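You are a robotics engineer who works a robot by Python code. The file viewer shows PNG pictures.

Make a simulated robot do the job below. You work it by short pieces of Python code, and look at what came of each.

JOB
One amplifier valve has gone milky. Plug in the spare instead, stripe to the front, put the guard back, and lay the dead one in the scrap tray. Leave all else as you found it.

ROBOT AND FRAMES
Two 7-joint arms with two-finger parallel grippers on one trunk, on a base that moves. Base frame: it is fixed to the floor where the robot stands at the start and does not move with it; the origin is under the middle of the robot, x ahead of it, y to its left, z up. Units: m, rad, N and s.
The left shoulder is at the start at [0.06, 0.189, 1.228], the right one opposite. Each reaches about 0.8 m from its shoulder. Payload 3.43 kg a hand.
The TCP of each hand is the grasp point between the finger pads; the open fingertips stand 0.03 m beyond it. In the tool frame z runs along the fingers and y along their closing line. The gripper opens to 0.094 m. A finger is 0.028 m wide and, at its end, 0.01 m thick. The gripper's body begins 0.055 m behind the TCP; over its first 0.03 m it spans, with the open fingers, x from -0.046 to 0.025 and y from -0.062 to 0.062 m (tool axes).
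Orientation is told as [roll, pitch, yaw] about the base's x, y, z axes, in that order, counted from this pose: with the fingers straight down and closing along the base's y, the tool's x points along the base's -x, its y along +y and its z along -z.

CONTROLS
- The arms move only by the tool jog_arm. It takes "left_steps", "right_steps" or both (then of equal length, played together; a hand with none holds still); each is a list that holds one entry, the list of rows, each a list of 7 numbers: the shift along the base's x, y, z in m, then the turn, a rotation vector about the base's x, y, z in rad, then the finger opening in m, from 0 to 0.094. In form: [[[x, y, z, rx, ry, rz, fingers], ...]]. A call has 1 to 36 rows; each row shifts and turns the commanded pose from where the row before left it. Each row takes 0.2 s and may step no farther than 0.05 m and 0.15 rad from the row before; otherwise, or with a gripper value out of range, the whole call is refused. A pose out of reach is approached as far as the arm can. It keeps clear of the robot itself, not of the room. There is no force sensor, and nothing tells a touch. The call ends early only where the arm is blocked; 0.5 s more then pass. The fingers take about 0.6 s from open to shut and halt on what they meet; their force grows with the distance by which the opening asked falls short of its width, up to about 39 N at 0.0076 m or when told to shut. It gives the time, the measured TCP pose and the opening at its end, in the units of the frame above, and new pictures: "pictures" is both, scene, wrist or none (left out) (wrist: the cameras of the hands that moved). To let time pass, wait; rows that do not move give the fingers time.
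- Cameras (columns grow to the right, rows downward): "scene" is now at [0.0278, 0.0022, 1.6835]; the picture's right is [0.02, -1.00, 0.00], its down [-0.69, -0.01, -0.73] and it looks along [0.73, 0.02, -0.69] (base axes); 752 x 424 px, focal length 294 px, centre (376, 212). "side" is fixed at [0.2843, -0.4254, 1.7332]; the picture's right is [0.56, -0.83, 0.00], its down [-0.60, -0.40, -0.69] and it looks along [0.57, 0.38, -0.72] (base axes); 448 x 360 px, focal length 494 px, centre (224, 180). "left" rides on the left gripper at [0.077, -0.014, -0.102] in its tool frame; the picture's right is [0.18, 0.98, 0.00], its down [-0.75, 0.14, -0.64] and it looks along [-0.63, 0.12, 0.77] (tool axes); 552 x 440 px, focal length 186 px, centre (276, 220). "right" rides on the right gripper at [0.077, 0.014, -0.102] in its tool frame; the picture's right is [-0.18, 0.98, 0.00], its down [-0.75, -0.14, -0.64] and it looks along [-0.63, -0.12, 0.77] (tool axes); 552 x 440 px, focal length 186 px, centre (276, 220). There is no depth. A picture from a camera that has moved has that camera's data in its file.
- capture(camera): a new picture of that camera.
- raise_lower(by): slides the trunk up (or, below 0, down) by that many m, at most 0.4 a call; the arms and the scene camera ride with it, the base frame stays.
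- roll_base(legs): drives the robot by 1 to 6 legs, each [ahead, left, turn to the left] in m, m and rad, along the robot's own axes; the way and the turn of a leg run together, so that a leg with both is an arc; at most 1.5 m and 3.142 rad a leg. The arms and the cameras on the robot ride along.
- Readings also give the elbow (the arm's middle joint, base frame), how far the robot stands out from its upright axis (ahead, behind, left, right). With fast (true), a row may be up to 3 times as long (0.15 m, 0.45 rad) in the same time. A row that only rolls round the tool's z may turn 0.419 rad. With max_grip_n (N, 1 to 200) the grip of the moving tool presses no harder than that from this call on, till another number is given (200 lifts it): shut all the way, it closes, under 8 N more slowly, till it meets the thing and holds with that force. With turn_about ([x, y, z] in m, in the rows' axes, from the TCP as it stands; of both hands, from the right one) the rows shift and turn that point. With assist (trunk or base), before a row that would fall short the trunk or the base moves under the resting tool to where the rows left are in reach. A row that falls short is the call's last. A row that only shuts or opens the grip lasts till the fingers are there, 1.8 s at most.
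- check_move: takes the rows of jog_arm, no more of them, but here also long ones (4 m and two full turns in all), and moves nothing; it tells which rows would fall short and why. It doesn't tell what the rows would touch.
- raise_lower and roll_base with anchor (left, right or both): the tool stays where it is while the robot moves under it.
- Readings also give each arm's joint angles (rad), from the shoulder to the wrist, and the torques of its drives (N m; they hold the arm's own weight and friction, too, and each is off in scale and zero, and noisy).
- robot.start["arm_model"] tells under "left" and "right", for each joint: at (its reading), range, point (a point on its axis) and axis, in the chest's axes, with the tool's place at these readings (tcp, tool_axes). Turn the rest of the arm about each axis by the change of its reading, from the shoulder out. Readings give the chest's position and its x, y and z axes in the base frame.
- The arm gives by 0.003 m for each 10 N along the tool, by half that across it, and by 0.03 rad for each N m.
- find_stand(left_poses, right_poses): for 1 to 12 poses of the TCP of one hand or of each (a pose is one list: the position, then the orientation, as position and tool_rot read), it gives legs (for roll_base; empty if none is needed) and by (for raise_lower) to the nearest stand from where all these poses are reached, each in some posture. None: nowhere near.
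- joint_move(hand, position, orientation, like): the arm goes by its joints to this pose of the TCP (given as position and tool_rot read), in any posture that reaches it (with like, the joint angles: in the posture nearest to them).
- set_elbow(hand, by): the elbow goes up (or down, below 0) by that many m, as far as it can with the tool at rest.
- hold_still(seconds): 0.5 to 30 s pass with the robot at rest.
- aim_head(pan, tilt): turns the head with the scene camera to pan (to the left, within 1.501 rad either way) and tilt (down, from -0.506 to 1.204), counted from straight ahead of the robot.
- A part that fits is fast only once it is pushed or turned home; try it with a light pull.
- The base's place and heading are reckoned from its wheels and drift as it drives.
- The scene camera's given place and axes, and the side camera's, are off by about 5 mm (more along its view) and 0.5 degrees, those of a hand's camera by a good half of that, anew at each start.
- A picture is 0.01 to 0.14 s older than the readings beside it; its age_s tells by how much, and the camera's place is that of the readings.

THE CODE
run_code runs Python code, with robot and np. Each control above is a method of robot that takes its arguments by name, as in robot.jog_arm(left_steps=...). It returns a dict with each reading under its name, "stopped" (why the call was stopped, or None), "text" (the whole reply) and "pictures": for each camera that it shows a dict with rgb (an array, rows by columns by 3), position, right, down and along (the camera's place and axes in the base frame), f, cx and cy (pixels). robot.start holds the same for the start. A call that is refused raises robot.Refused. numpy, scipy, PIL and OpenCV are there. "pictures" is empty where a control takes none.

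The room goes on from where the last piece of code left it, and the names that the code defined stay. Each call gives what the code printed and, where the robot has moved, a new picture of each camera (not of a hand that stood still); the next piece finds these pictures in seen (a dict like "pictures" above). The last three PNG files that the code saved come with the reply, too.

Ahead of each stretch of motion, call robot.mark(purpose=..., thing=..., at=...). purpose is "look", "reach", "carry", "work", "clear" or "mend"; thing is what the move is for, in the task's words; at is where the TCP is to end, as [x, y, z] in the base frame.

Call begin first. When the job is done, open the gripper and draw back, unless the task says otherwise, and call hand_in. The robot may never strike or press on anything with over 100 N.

Request:
begin()

```text
The code runs in /workdir/runs/start0.
time: 0.0
left_position: [0.5072, 0.2154, 1.0402]
left_tool_rot: [0.001, 0.002, 0.001]
left_width: 0.094
left_joint angles: [0.061, 0.623, 0.304, 1.489, 0.0, 0.726, -0.061]
left_joint torques: [-0.28, -13.85, -10.34, -2.95, -0.08, 0.08, 0.15]
left_elbow: [0.2989, 0.2041, 1.4247]
right_position: [0.3192, -0.1445, 1.0682]
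right_tool_rot: [-0.002, 0.003, 0.0]
right_width: 0.094
right_joint angles: [-0.173, -0.051, 0.635, 2.089, 0.0, 0.466, 0.173]
right_joint torques: [0.04, -9.95, -9.81, -4.29, 0.01, 0.09, 0.0]
right_elbow: [0.1667, -0.1703, 1.5028]
trunk travel left (down, up): [-0.8, 0.19]
robot x, y, heading: [0.0, 0.0004, -0.0]
stands out: [0.553, 0.23, 0.278, 0.264]
chest position: [0.0015, 0.0011, 1.2277]
chest axes: [[1.0, 0.0, -0.0015], [0.0, 1.0, -0.0002], [0.0015, 0.0002, 1.0]]
head pan, tilt: [0.021, 0.756]
at 0 s; pictures: scene, right, left, side
```

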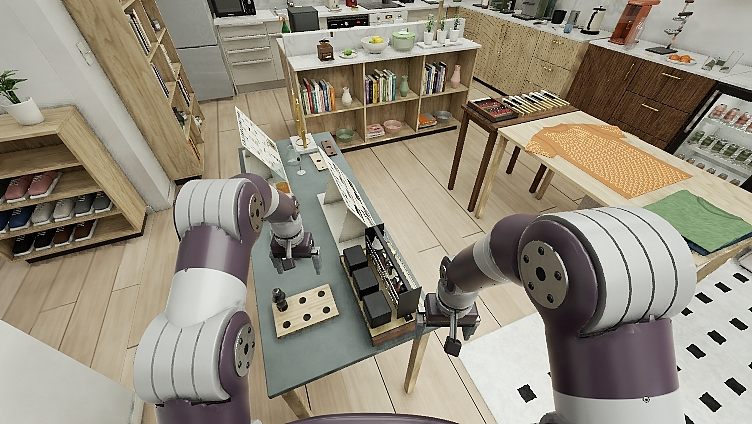

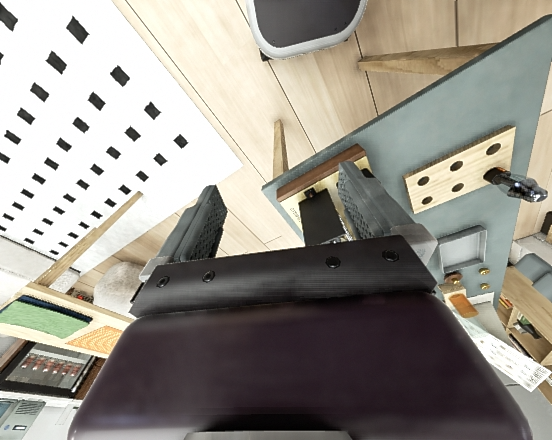

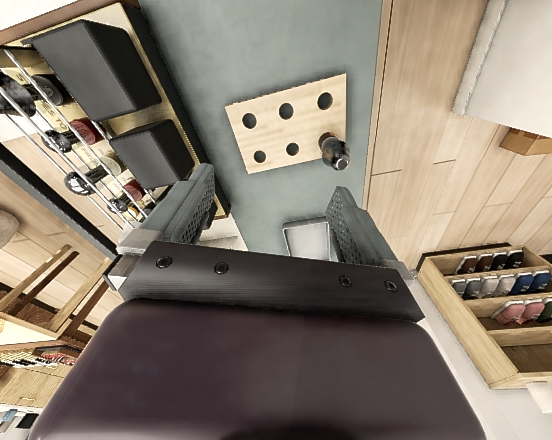

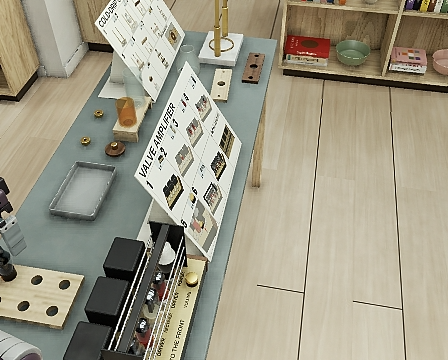

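```python
from PIL import Image
import os
print(os.getcwd(), os.listdir('.'))
S=robot.start
print(S.keys())
for k,v in S['pictures'].items():
    print(k,{a:(b if a!='rgb' else b.shape) for a,b in v.items()})
def crop(p,box,s,name):
    im=Image.fromarray(p['rgb'] if isinstance(p,dict) else p).crop(box)
    im=im.resize((int(im.width*s),int(im.height*s)),Image.LANCZOS); im.save(name)
P=S['pictures']
crop(P['scene'],(230,130,470,380),4,'a.png')
crop(P['side'],(100,50,280,360),4,'b.png')
crop(P['left'],(0,0,380,260),3,'c.png')
print(S['arm_model'])
```

```text
/workdir/runs/start0 ['now.json', '.link', '.new', '.mark', '.shown', 'printed.txt', 'pics']
dict_keys(['stopped', 'text', 'time', 'left_position', 'left_tool_rot', 'left_width', 'left_joint angles', 'left_joint torques', 'left_elbow', 'right_position', 'right_tool_rot', 'right_width', 'right_joint angles', 'right_joint torques', 'right_elbow', 'trunk travel left (down, up)', 'robot x, y, heading', 'stands out', 'chest position', 'chest axes', 'head pan, tilt', 'pictures', 'arm_model'])
scene {'position': array([0.0278, 0.0022, 1.6835]), 'right': array([ 2.150e-02, -9.998e-01,  2.000e-04]), 'down': array([-0.6867, -0.0149, -0.7268]), 'along': array([ 0.7266,  0.0155, -0.6869]), 'f': 293.5, 'cx': 376.0, 'cy': 212.0, 'age_s': 0.023, 'rgb': (424, 752, 3)}
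right {'position': array([ 0.2433, -0.1294,  1.1678]), 'right': array([ 1.842e-01,  9.829e-01, -6.000e-04]), 'down': array([ 0.7544, -0.141 ,  0.6411]), 'along': array([ 0.6301, -0.1185, -0.7674]), 'f': 185.9, 'cx': 276.0, 'cy': 220.0, 'age_s': 0.023, 'rgb': (440, 552, 3)}
left {'position': array([0.43  , 0.201 , 1.1404]), 'right': array([-1.843e-01,  9.829e-01,  8.000e-04]), 'down': array([0.7538, 0.1408, 0.6419]), 'along': array([ 0.6307,  0.1189, -0.7668]), 'f': 185.9, 'cx': 276.0, 'cy': 220.0, 'age_s': 0.033, 'rgb': (440, 552, 3)}
side {'position': array([ 0.2843, -0.4254,  1.7332]), 'right': array([ 0.556 , -0.8312,  0.    ]), 'down': array([-0.602 , -0.4027, -0.6895]), 'along': array([ 0.5731,  0.3834, -0.7243]), 'f': 494.5, 'cx': 224.0, 'cy': 180.0, 'age_s': 0.11, 'rgb': (360, 448, 3)}
{'left': {'at': [0.06091, 0.62308, 0.30316, 1.48911, 0.0, 0.72571, -0.06091], 'range': [[-2.25147, 2.25147], [-0.31416, 2.70526], [-0.45379, 1.65806], [0.03491, 2.56563], [-2.86234, 2.86234], [-2.00713, 0.95993], [-3.00197, 3.00197]], 'point': [[0.0583, 0.1886, -0.0995], [0.0581, 0.1886, 0.0005], [0.1504, 0.1942, 0.1296], [0.2978, 0.2032, 0.1975], [0.3811, 0.2083, 0.1559], [0.5032, 0.2157, 0.0186], [0.5034, 0.2157, -0.0514]], 'axis': [[-0.0015, -0.0002, 1.0], [-0.0608, 0.9981, 0.0001], [-0.0608, 0.9981, 0.0001], [-0.0608, 0.9981, 0.0001], [-0.664, -0.0405, 0.7466], [-0.0608, 0.9981, 0.0001], [-0.0022, -0.0002, 1.0]], 'slides': [False, False, False, False, False, False, False], 'tcp': [0.5036, 0.2158, -0.1864], 'tool_axes': [[-1.0, 0.0, -0.0022], [0.0, 1.0, 0.0002], [0.0022, 0.0002, -1.0]]}, 'right': {'at': [-0.17296, -0.05079, 0.63617, 2.08898, -0.00035, 0.4667, 0.17314], 'range': [[-2.25147, 2.25147], [-0.31416, 2.70526], [-0.45379, 1.65806], [0.03491, 2.56563], [-2.86234, 2.86234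], [-2.00713, 0.95993], [-3.00197, 3.00197]], 'point': [[0.0583, -0.1891, -0.0995], [0.0581, -0.1891, 0.0005], [0.0499, -0.1905, 0.159], [0.1647, -0.1704, 0.2723], [0.2337, -0.1584, 0.2108], [0.3155, -0.1441, 0.0467], [0.3157, -0.1441, -0.0233]], 'axis': [[0.0015, 0.0002, -1.0], [-0.1721, 0.9851, -0.0001], [-0.1721, 0.9851, -0.0001], [-0.1721, 0.9851, -0.0001], [0.4451, 0.0777, -0.8921], [-0.1724, 0.985, -0.0002], [0.0022, 0.0002, -1.0]], 'slides': [False, False, False, False, False, False, False], 'tcp': [0.316, -0.1441, -0.1583], 'tool_axes': [[-1.0, -0.0001, -0.0022], [-0.0001, 1.0, 0.0002], [0.0022, 0.0002, -1.0]]}}
at 0 s; pictures: a.png, b.png, c.png
```

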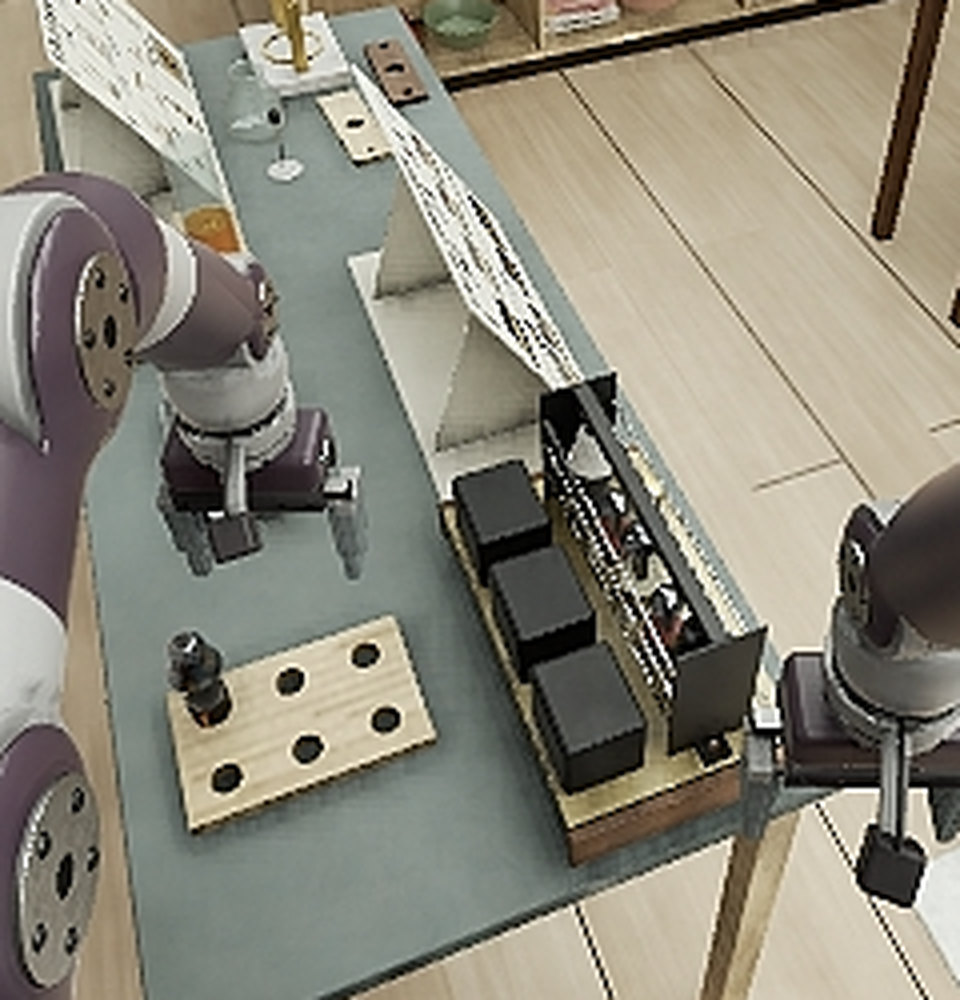

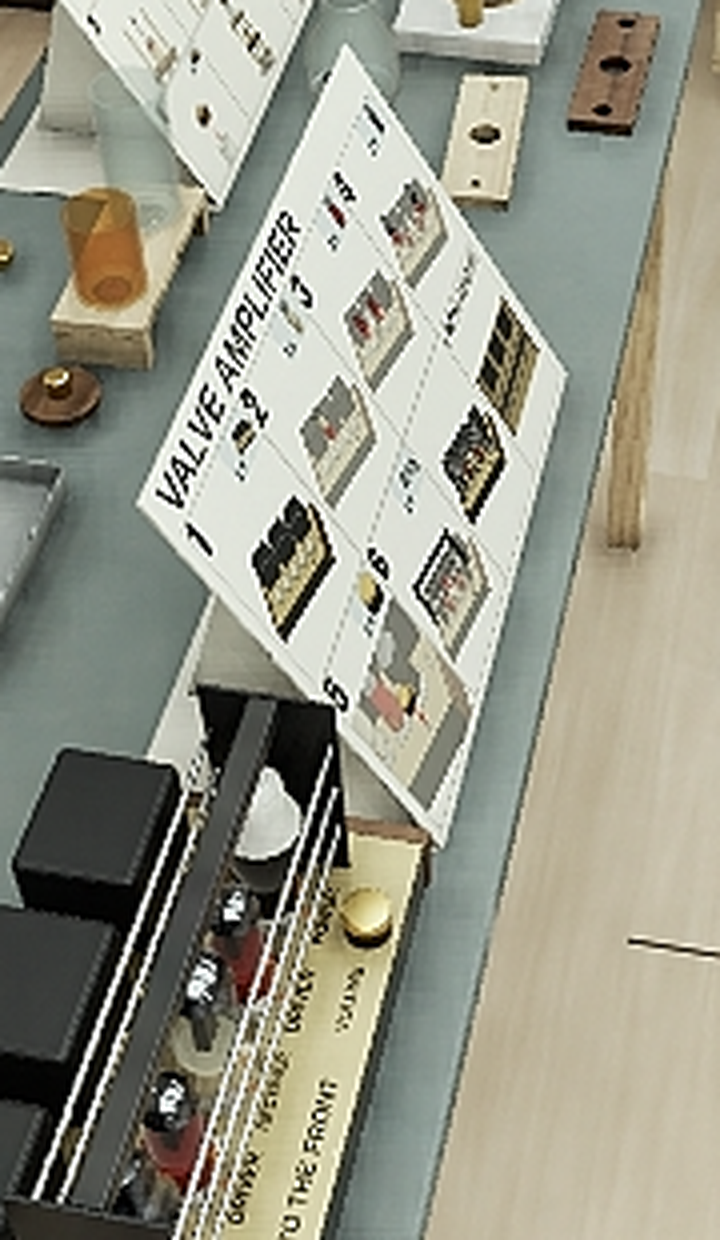

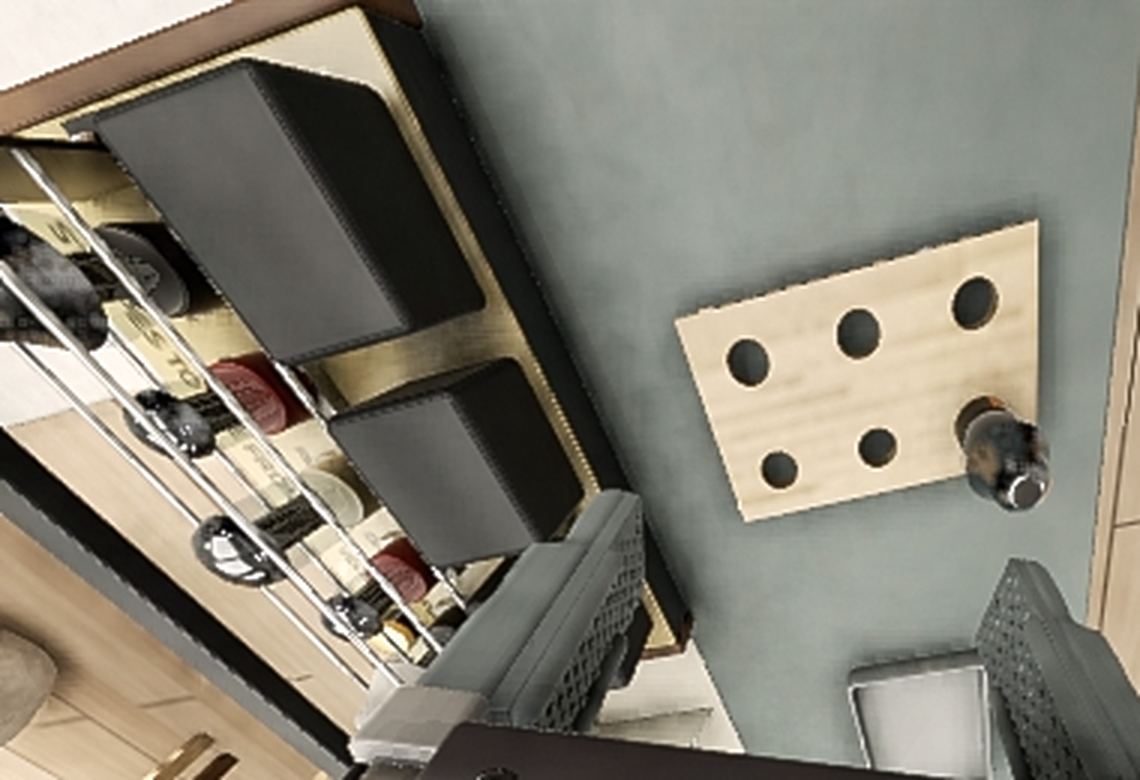

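```python
import cv2
def cap(c,n=4):
    ps=[robot.capture(camera=c)['pictures'][c] for i in range(n)]
    p=dict(ps[-1]); p['rgb']=np.mean([q['rgb'].astype(float) for q in ps],0).round().astype(np.uint8); return p
def ray(p,u,v):
    d=p['along']+p['right']*(u-p['cx'])/p['f']+p['down']*(v-p['cy'])/p['f']
    return d/np.linalg.norm(d)
def atz(p,u,v,z):
    d=ray(p,u,v); return p['position']+d*(z-p['position'][2])/d[2]
def proj(p,X):
    X=np.asarray(X,float)-p['position']; z=X@p['along']
    return np.stack([p['cx']+p['f']*(X@p['right'])/z,p['cy']+p['f']*(X@p['down'])/z],-1)
def tri(*obs):
    A=np.zeros((3,3));b=np.zeros(3)
    for p,u,v in obs:
        d=ray(p,u,v);M=np.eye(3)-np.outer(d,d);A+=M;b+=M@p['position']
    X=np.linalg.solve(A,b)
    return X.round(4),[np.round(proj(p,X)-[u,v],1) for p,u,v in obs]
from PIL import ImageDraw
def zoom(p,box,s,name,step=10,pts=None,gamma=1):
    a=p['rgb']
    if gamma!=1: a=(255*(a/255.)**gamma).astype(np.uint8)
    im=Image.fromarray(a).crop(box)
    im=im.resize((int(im.width*s),int(im.height*s)),Image.BICUBIC)
    d=ImageDraw.Draw(im)
    for u in range((box[0]+step-1)//step*step,box[2],step):
        x=(u-box[0])*s; d.line([(x,0),(x,8)],fill=(255,0,0)); d.text((x+2,8),str(u),fill=(255,0,0))
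    for v in range((box[1]+step-1)//step*step,box[3],step):
        y=(v-box[1])*s; d.line([(0,y),(8,y)],fill=(255,0,0)); d.text((10,y-5),str(v),fill=(255,0,0))
    if pts is not None:
        for q in np.atleast_2d(proj(p,pts)):
            x,y=(q[0]-box[0])*s,(q[1]-box[1])*s
            d.ellipse([x-2,y-2,x+2,y+2],fill=(0,255,0))
    im.save(name)
P0={c:cap(c) for c in ['scene','side','left','right']}
zoom(P0['scene'],(320,210,440,360),8,'a.png',gamma=.7)
zoom(P0['side'],(80,210,220,360),8,'b.png',gamma=.7)
zoom(P0['right'],(250,100,552,330),4,'c.png',step=20,gamma=.8)
```

```text
at 0 s; pictures: a.png, b.png, c.png
```

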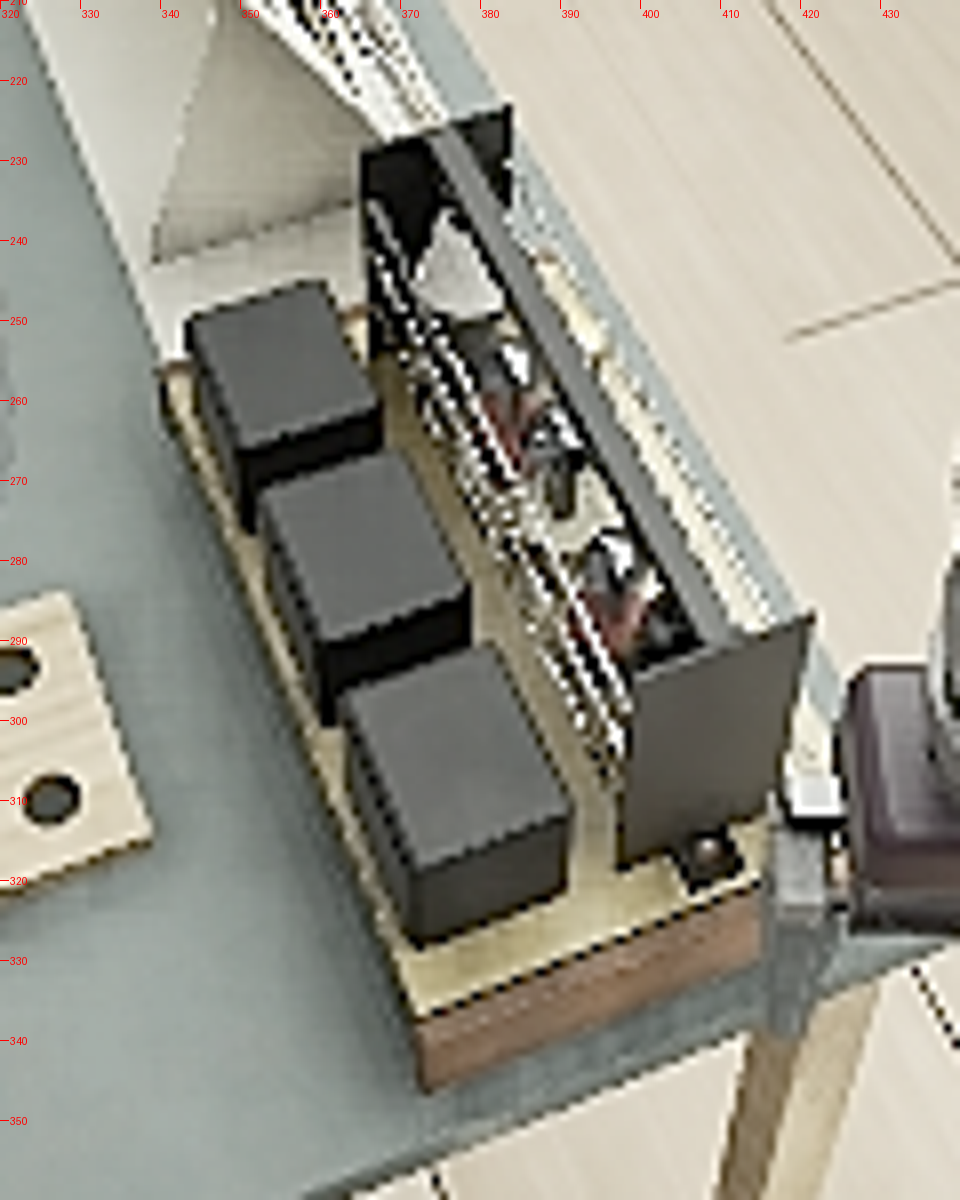

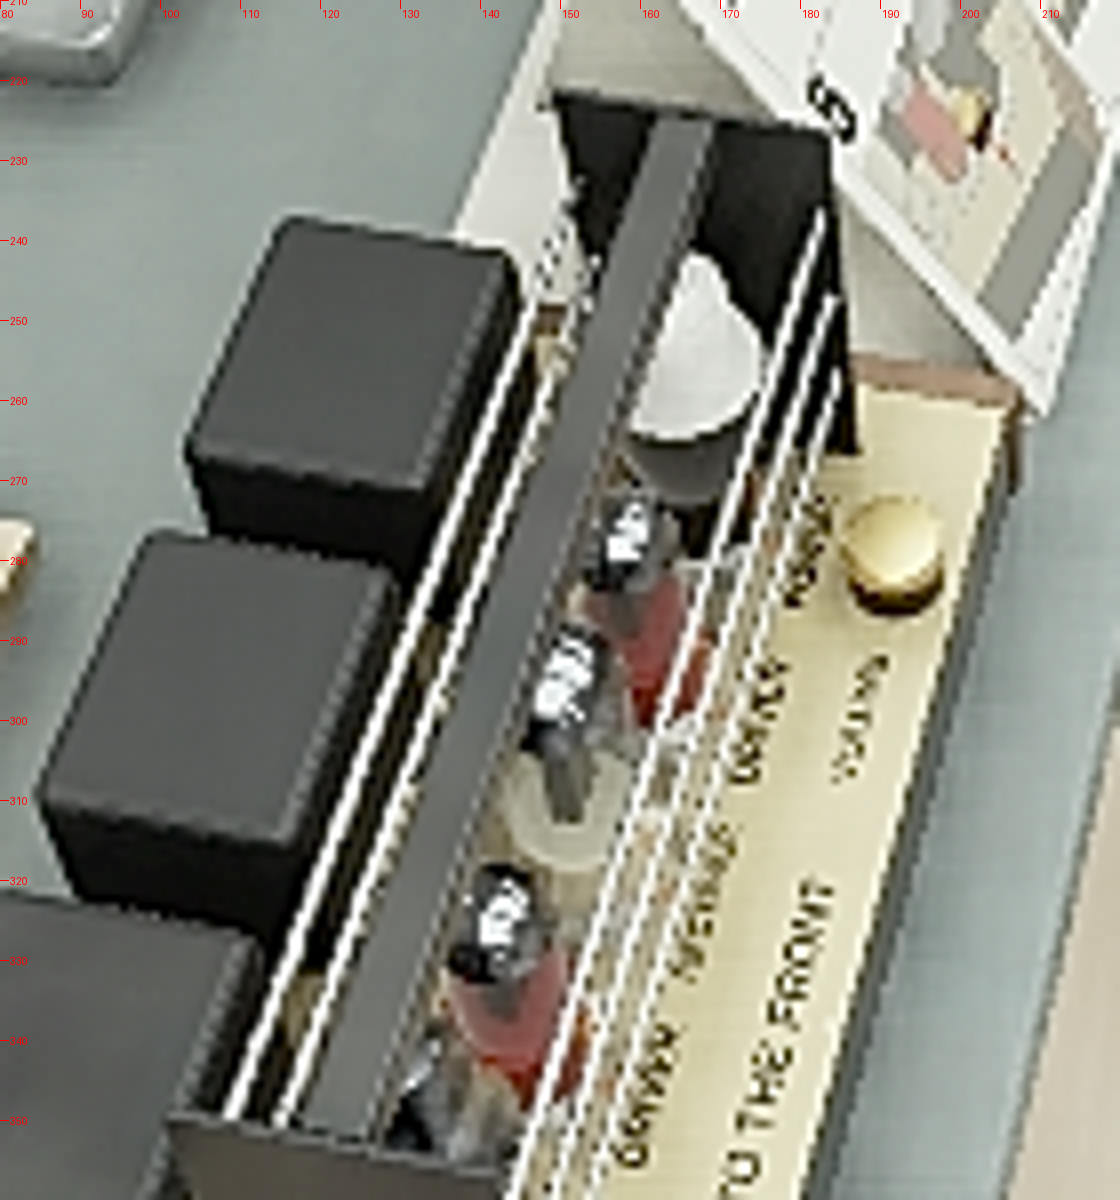

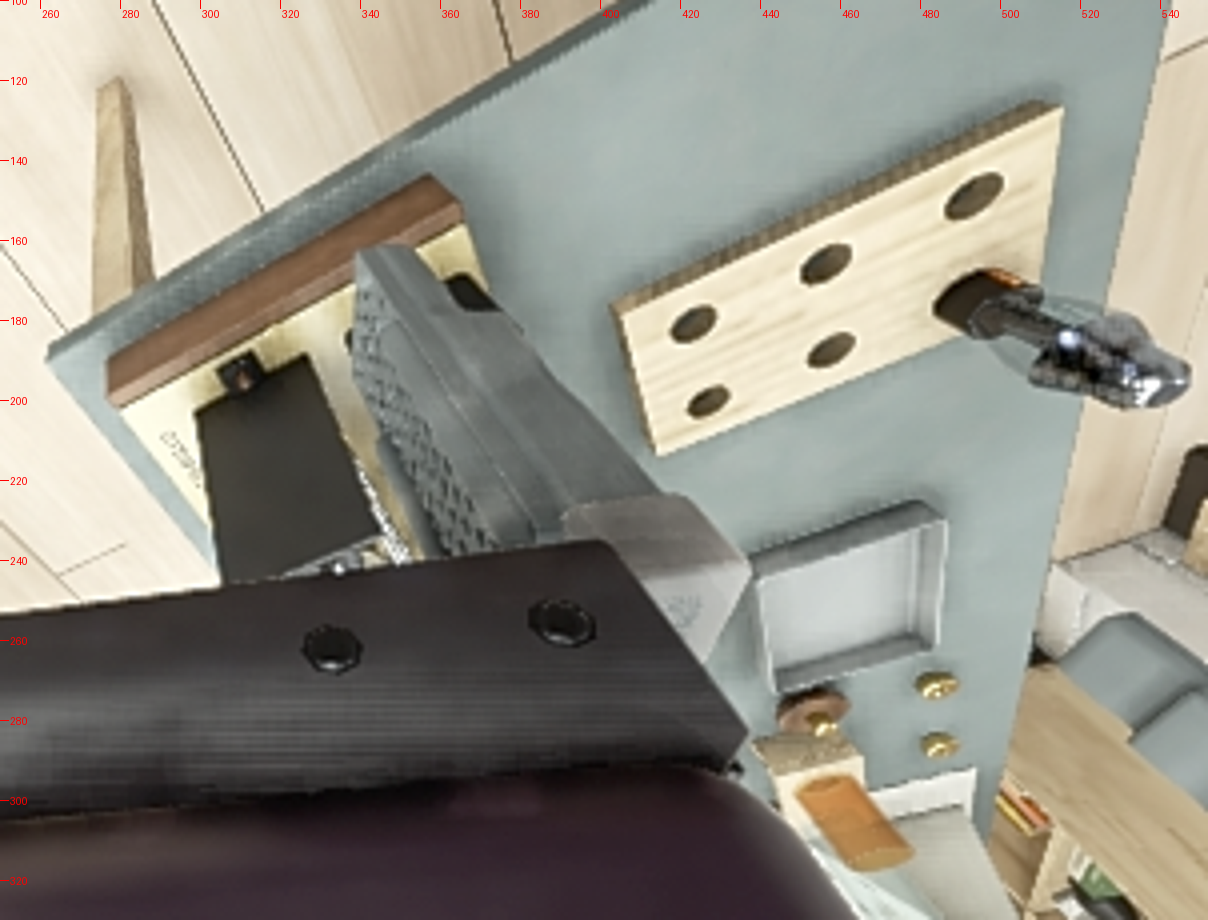

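```python
sc,sd,lf,rt=[P0[k] for k in ['scene','side','left','right']]
print('far TL',tri((sc,365,229.1),(sd,149.1,221.3)))
print('far TR',tri((sc,384,222.9),(sd,184.1,226.6)))
print('near TL',tri((sc,399.5,294.6),(sd,100.75,349.6)))
print('milky tip',tri((sc,375.9,236),(sd,166.9,241.9)))
print('near pin',tri((sc,408.5,316),(rt,250+241/4,100+381/4)))
print('amp corner near back top',tri((sc,320+416/8,210+1020/8),(rt,250+464/4,100+208/4)))
print('amp corner near back bot',tri((sc,320+426/8,210+1093/8),(rt,250+430/4,100+174/4)))
zoom(sc,(260,270,350,350),10,'a.png',gamma=.8)
zoom(lf,(210,55,370,185),7,'b.png',gamma=.8)
zoom(sd,(0,140,130,340),6,'c.png',gamma=.8)
```

```text
far TL (array([0.7278, 0.0558, 0.9406]), [array([-0.1, -0.3]), array([-0. ,  0.6])])
far TR (array([ 0.7583, -0.0107,  0.94  ]), [array([0. , 0.1]), array([-0. , -0.1])])
near TL (array([ 0.4711, -0.0546,  0.9454]), [array([-0. , -0.1]), array([-0. ,  0.1])])
milky tip (array([0.7317, 0.0171, 0.8986]), [array([0.1, 0.3]), array([-0. , -0.5])])
near pin (array([ 0.4846, -0.0932,  0.7992]), [array([ 0.4, -0.6]), array([ 0.4, -0.9])])
amp corner near back top (array([0.4101, 0.0225, 0.7964]), [array([-0. ,  0.8]), array([0. , 1.2])])
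amp corner near back bot (array([0.4028, 0.0186, 0.7553]), [array([-0. , -0.2]), array([-0. , -0.3])])
at 0 s; pictures: a.png, b.png, c.png
```

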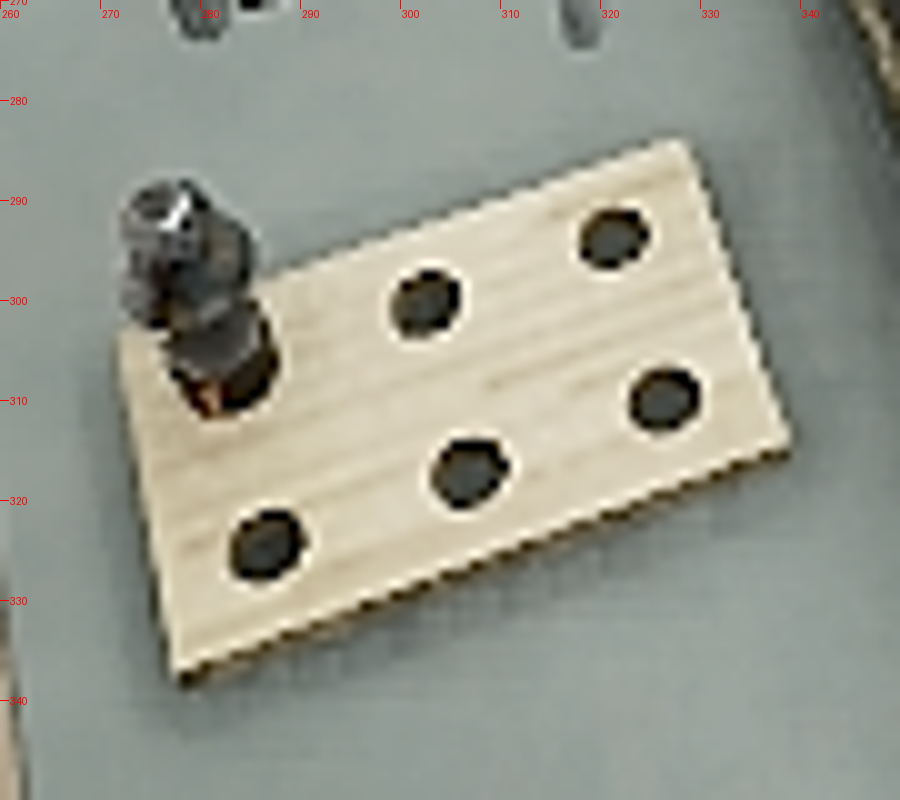

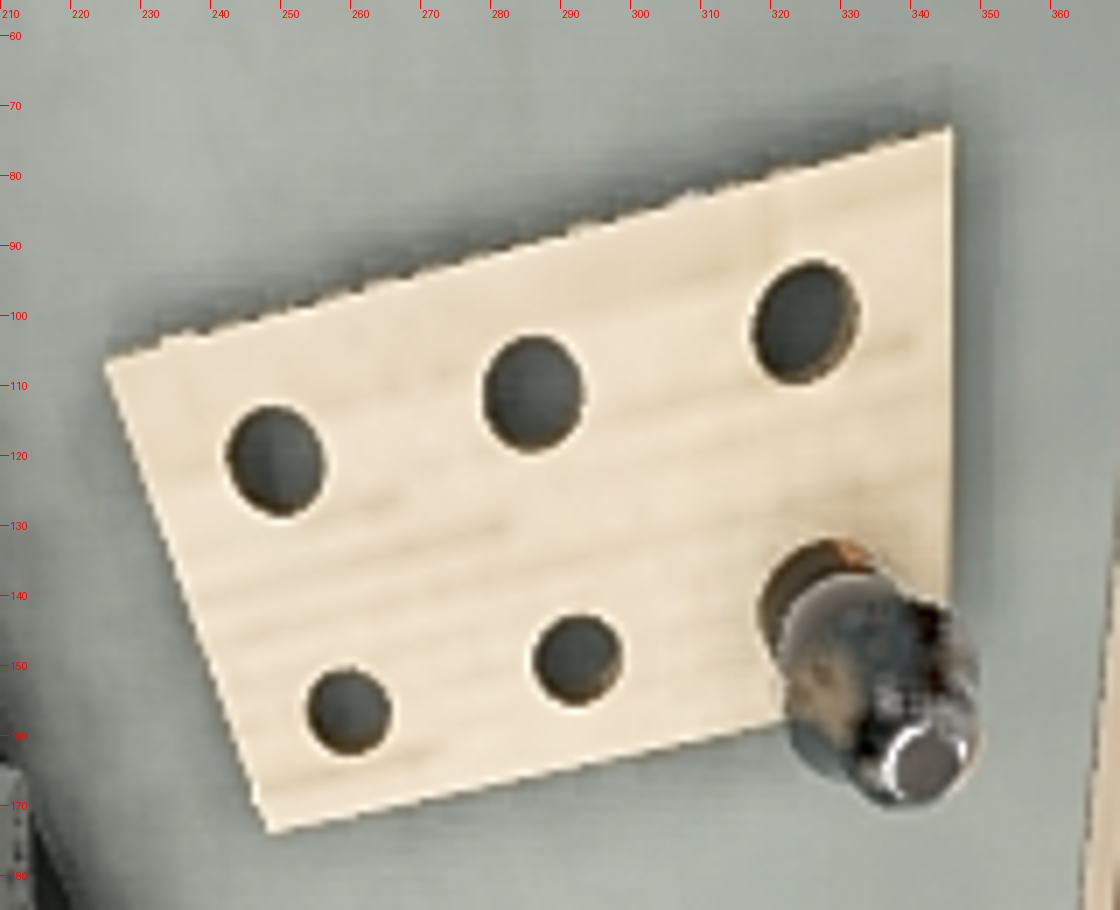

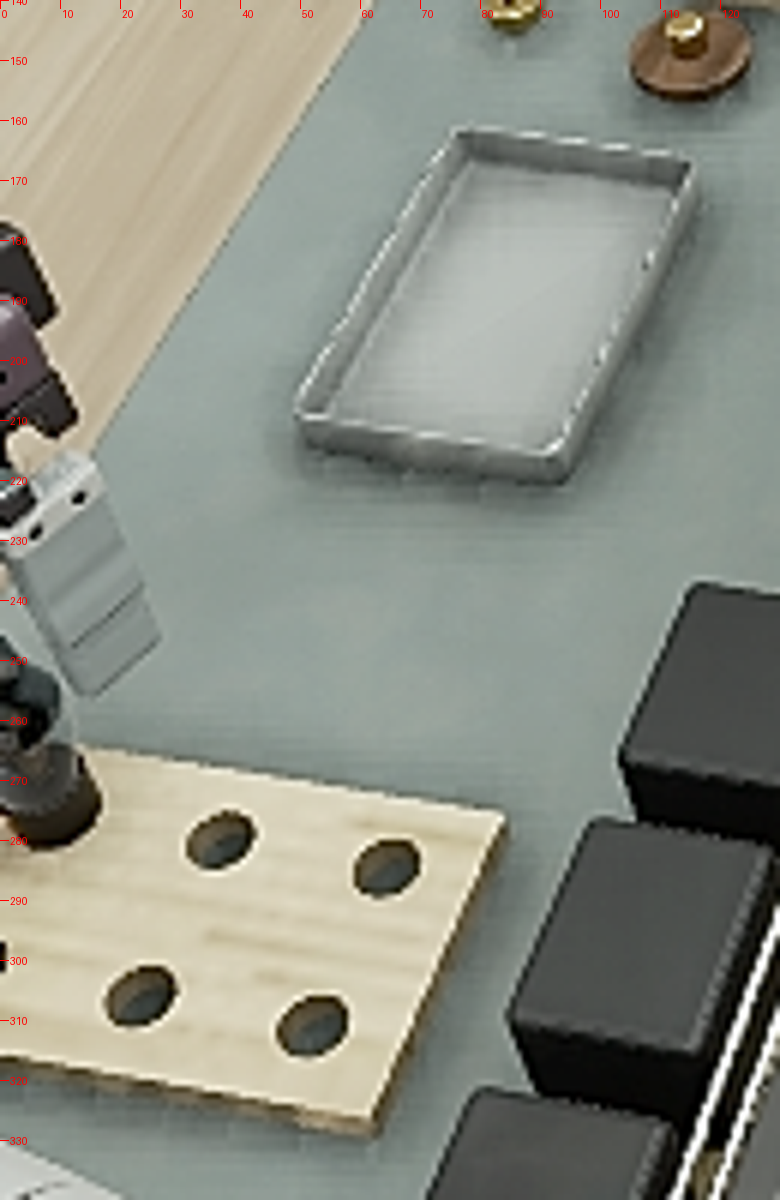

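```python
obs={
'N1':{'scene':(286.7,324.5),'left':(325.1,101),'right':(493.3,148.8)},
'N2':{'scene':(306.9,317.2),'left':(286.1,111.3),'right':(456.5,165.8),'side':(23.5,306)},
'N3':{'scene':(326.4,309.9),'left':(249.4,120.9),'right':(423.5,181),'side':(52.1,310.9)},
'F2':{'scene':(302.6,300.3),'left':(292.6,149.3),'right':(457.8,187.5),'side':(36.8,280)},
'F3':{'scene':(321.3,293.8),'left':(259.9,156.6),'right':(427.3,200.3),'side':(64.5,284.7)},
'NL':{'scene':(277.2,337.2),'left':(346,72.7),'right':(515.8,127)},
'NR':{'scene':(339.2,314.2),'left':(224.8,106.7),'side':(62,326.7)},
'FR':{'scene':(328.2,283.5),'left':(248.3,174),'right':(414.5,214),'side':(84.7,275.7)},
'sparetip':{'scene':(276.3,290.2),'left':(342.3,164.3),'right':(544,194.5)},
}
for k,o in obs.items(): print(k,tri(*[(P0[c],*uv) for c,uv in o.items()]))
for uv in [(49.3,208.7),(93,215.7),(115.7,166.3),(76.2,161.3)]: print(atz(sd,*uv,0.77).round(3))
zoom(rt,(400,140,552,290),8,'a.png',gamma=.8)
zoom(lf,(0,20,170,240),6,'b.png',gamma=.7)
zoom(sd,(130,55,250,270),6,'c.png',gamma=1)
```

```text
N1 (array([0.4606, 0.2952, 0.7707]), [array([ 1.2, -0.2]), array([2.2, 0. ]), array([ 0.1, -0.3])])
N2 (array([0.4884, 0.2345, 0.7713]), [array([ 1.4, -0.8]), array([2.5, 0.7]), array([-0.2,  0.2]), array([-1.2,  1.3])])
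N3 (array([0.5144, 0.1733, 0.7733]), [array([ 1.5, -0.8]), array([2.4, 0.4]), array([0.2, 0.3]), array([-1.1,  1.2])])
F2 (array([0.5498, 0.2616, 0.7702]), [array([ 1.3, -0.8]), array([2.3, 0.3]), array([-0.4,  0.1]), array([-0.9,  1.1])])
F3 (array([0.5753, 0.2002, 0.772 ]), [array([ 1.4, -0.8]), array([2.2, 0.2]), array([-0.1,  0.2]), array([-1.1,  1. ])])
NL (array([0.4196, 0.3142, 0.7716]), [array([ 1.5, -0.5]), array([2.5, 0.5]), array([ 0.5, -1.1])])
NR (array([0.5005, 0.1293, 0.7736]), [array([ 1.4, -0.9]), array([2.1, 0.5]), array([-1.4,  1. ])])
FR (array([0.6177, 0.1811, 0.7712]), [array([ 1.7, -0.7]), array([2.3, 0.2]), array([-0.3,  0.2]), array([-1.4,  0.7])])
sparetip (array([0.5211, 0.324 , 0.8723]), [array([0.5, 0.2]), array([ 3.3, -1.9]), array([-2.5,  2.1])])
[0.715 0.398 0.77 ]
[0.76  0.289 0.77 ]
[0.924 0.362 0.77 ]
[0.877 0.467 0.77 ]
at 0 s; pictures: a.png, b.png, c.png
```

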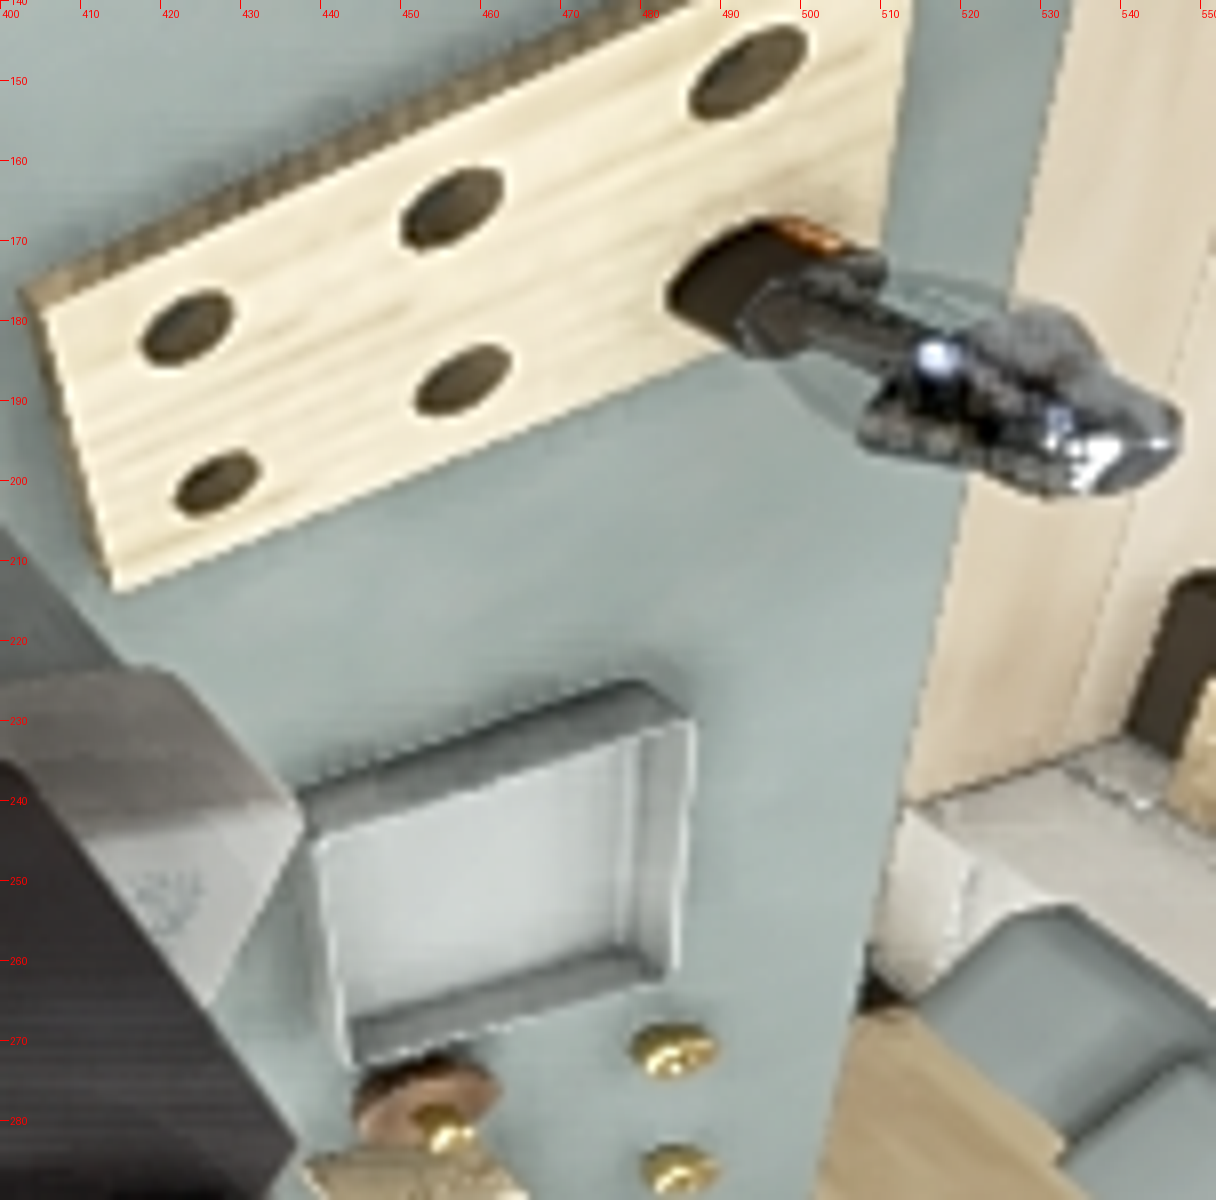

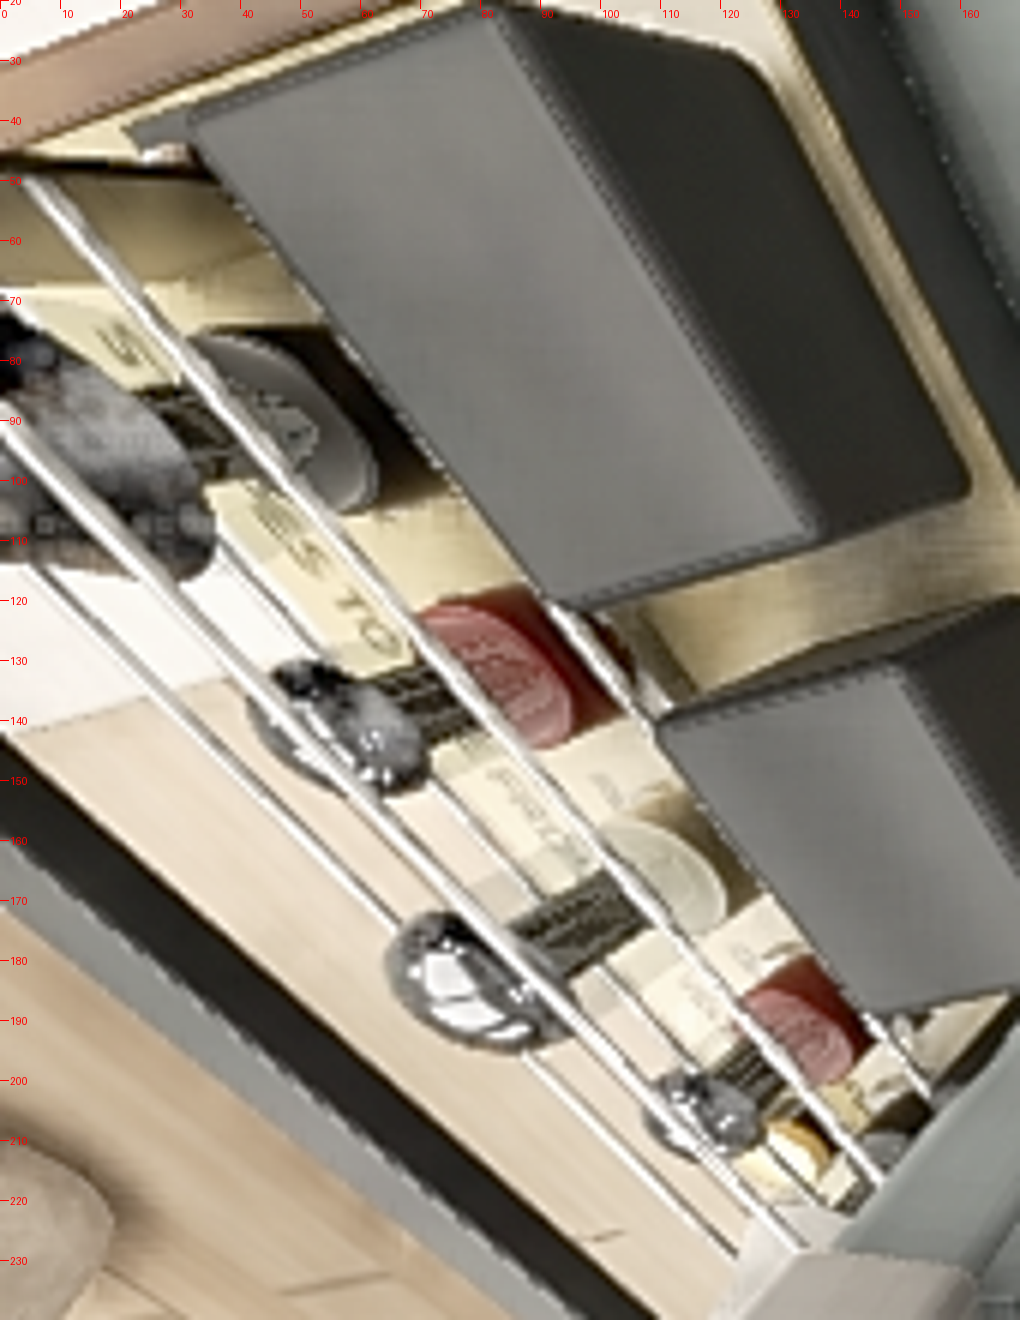

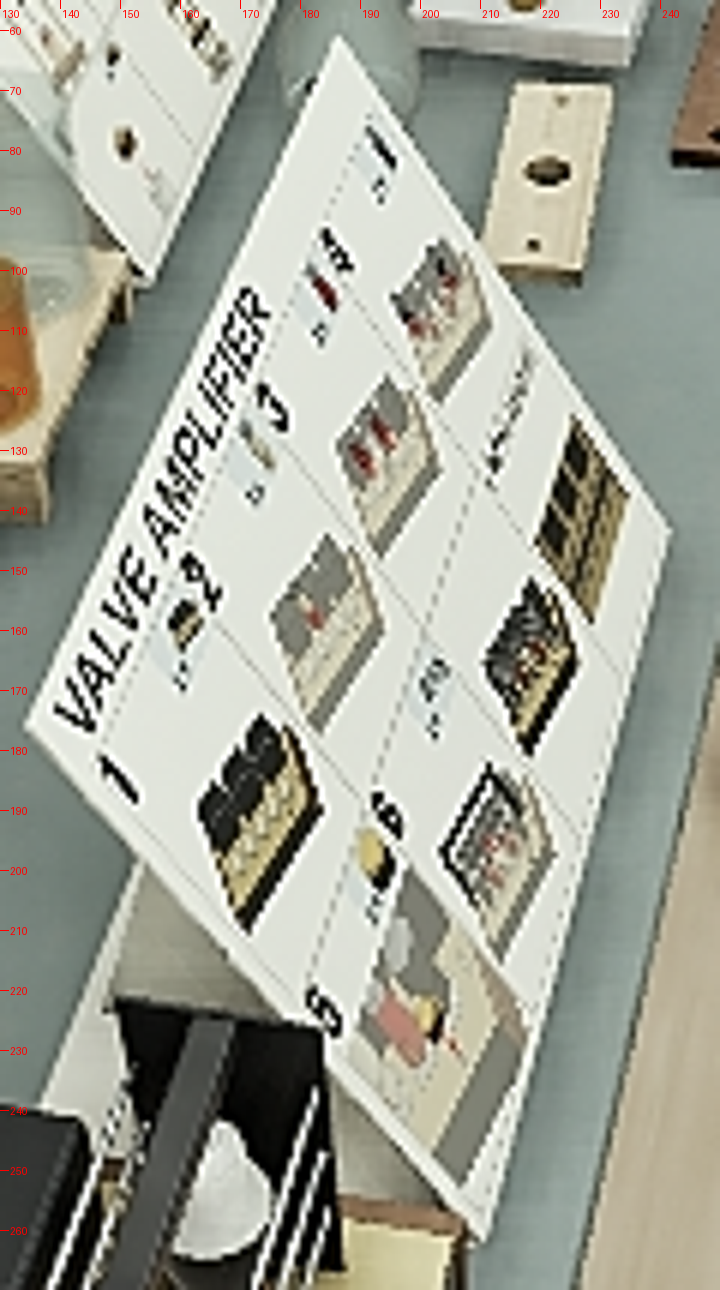

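```python
zoom(sc,(220,90,470,424),4,'a.png',step=20,gamma=.9)
zoom(rt,(200,0,552,200),3.5,'b.png',step=20,gamma=.8)
# unwarp the card
src=np.float32([[134,175],[186.5,60.5],[242,143.5],[210.5,262]])-.5
dst=np.float32([[0,0],[1100,0],[1100,760],[0,760]])
Image.fromarray(cv2.warpPerspective(sd['rgb'],cv2.getPerspectiveTransform(src,dst),(1100,760),flags=cv2.INTER_CUBIC)).save('c.png')
print(open('now.json').read()[:600])
```

```text
{"scene": "pics/001_scene", "right": "pics/001_right", "left": "pics/001_left", "side": "pics/001_side"}
at 0 s; pictures: a.png, b.png, c.png
```

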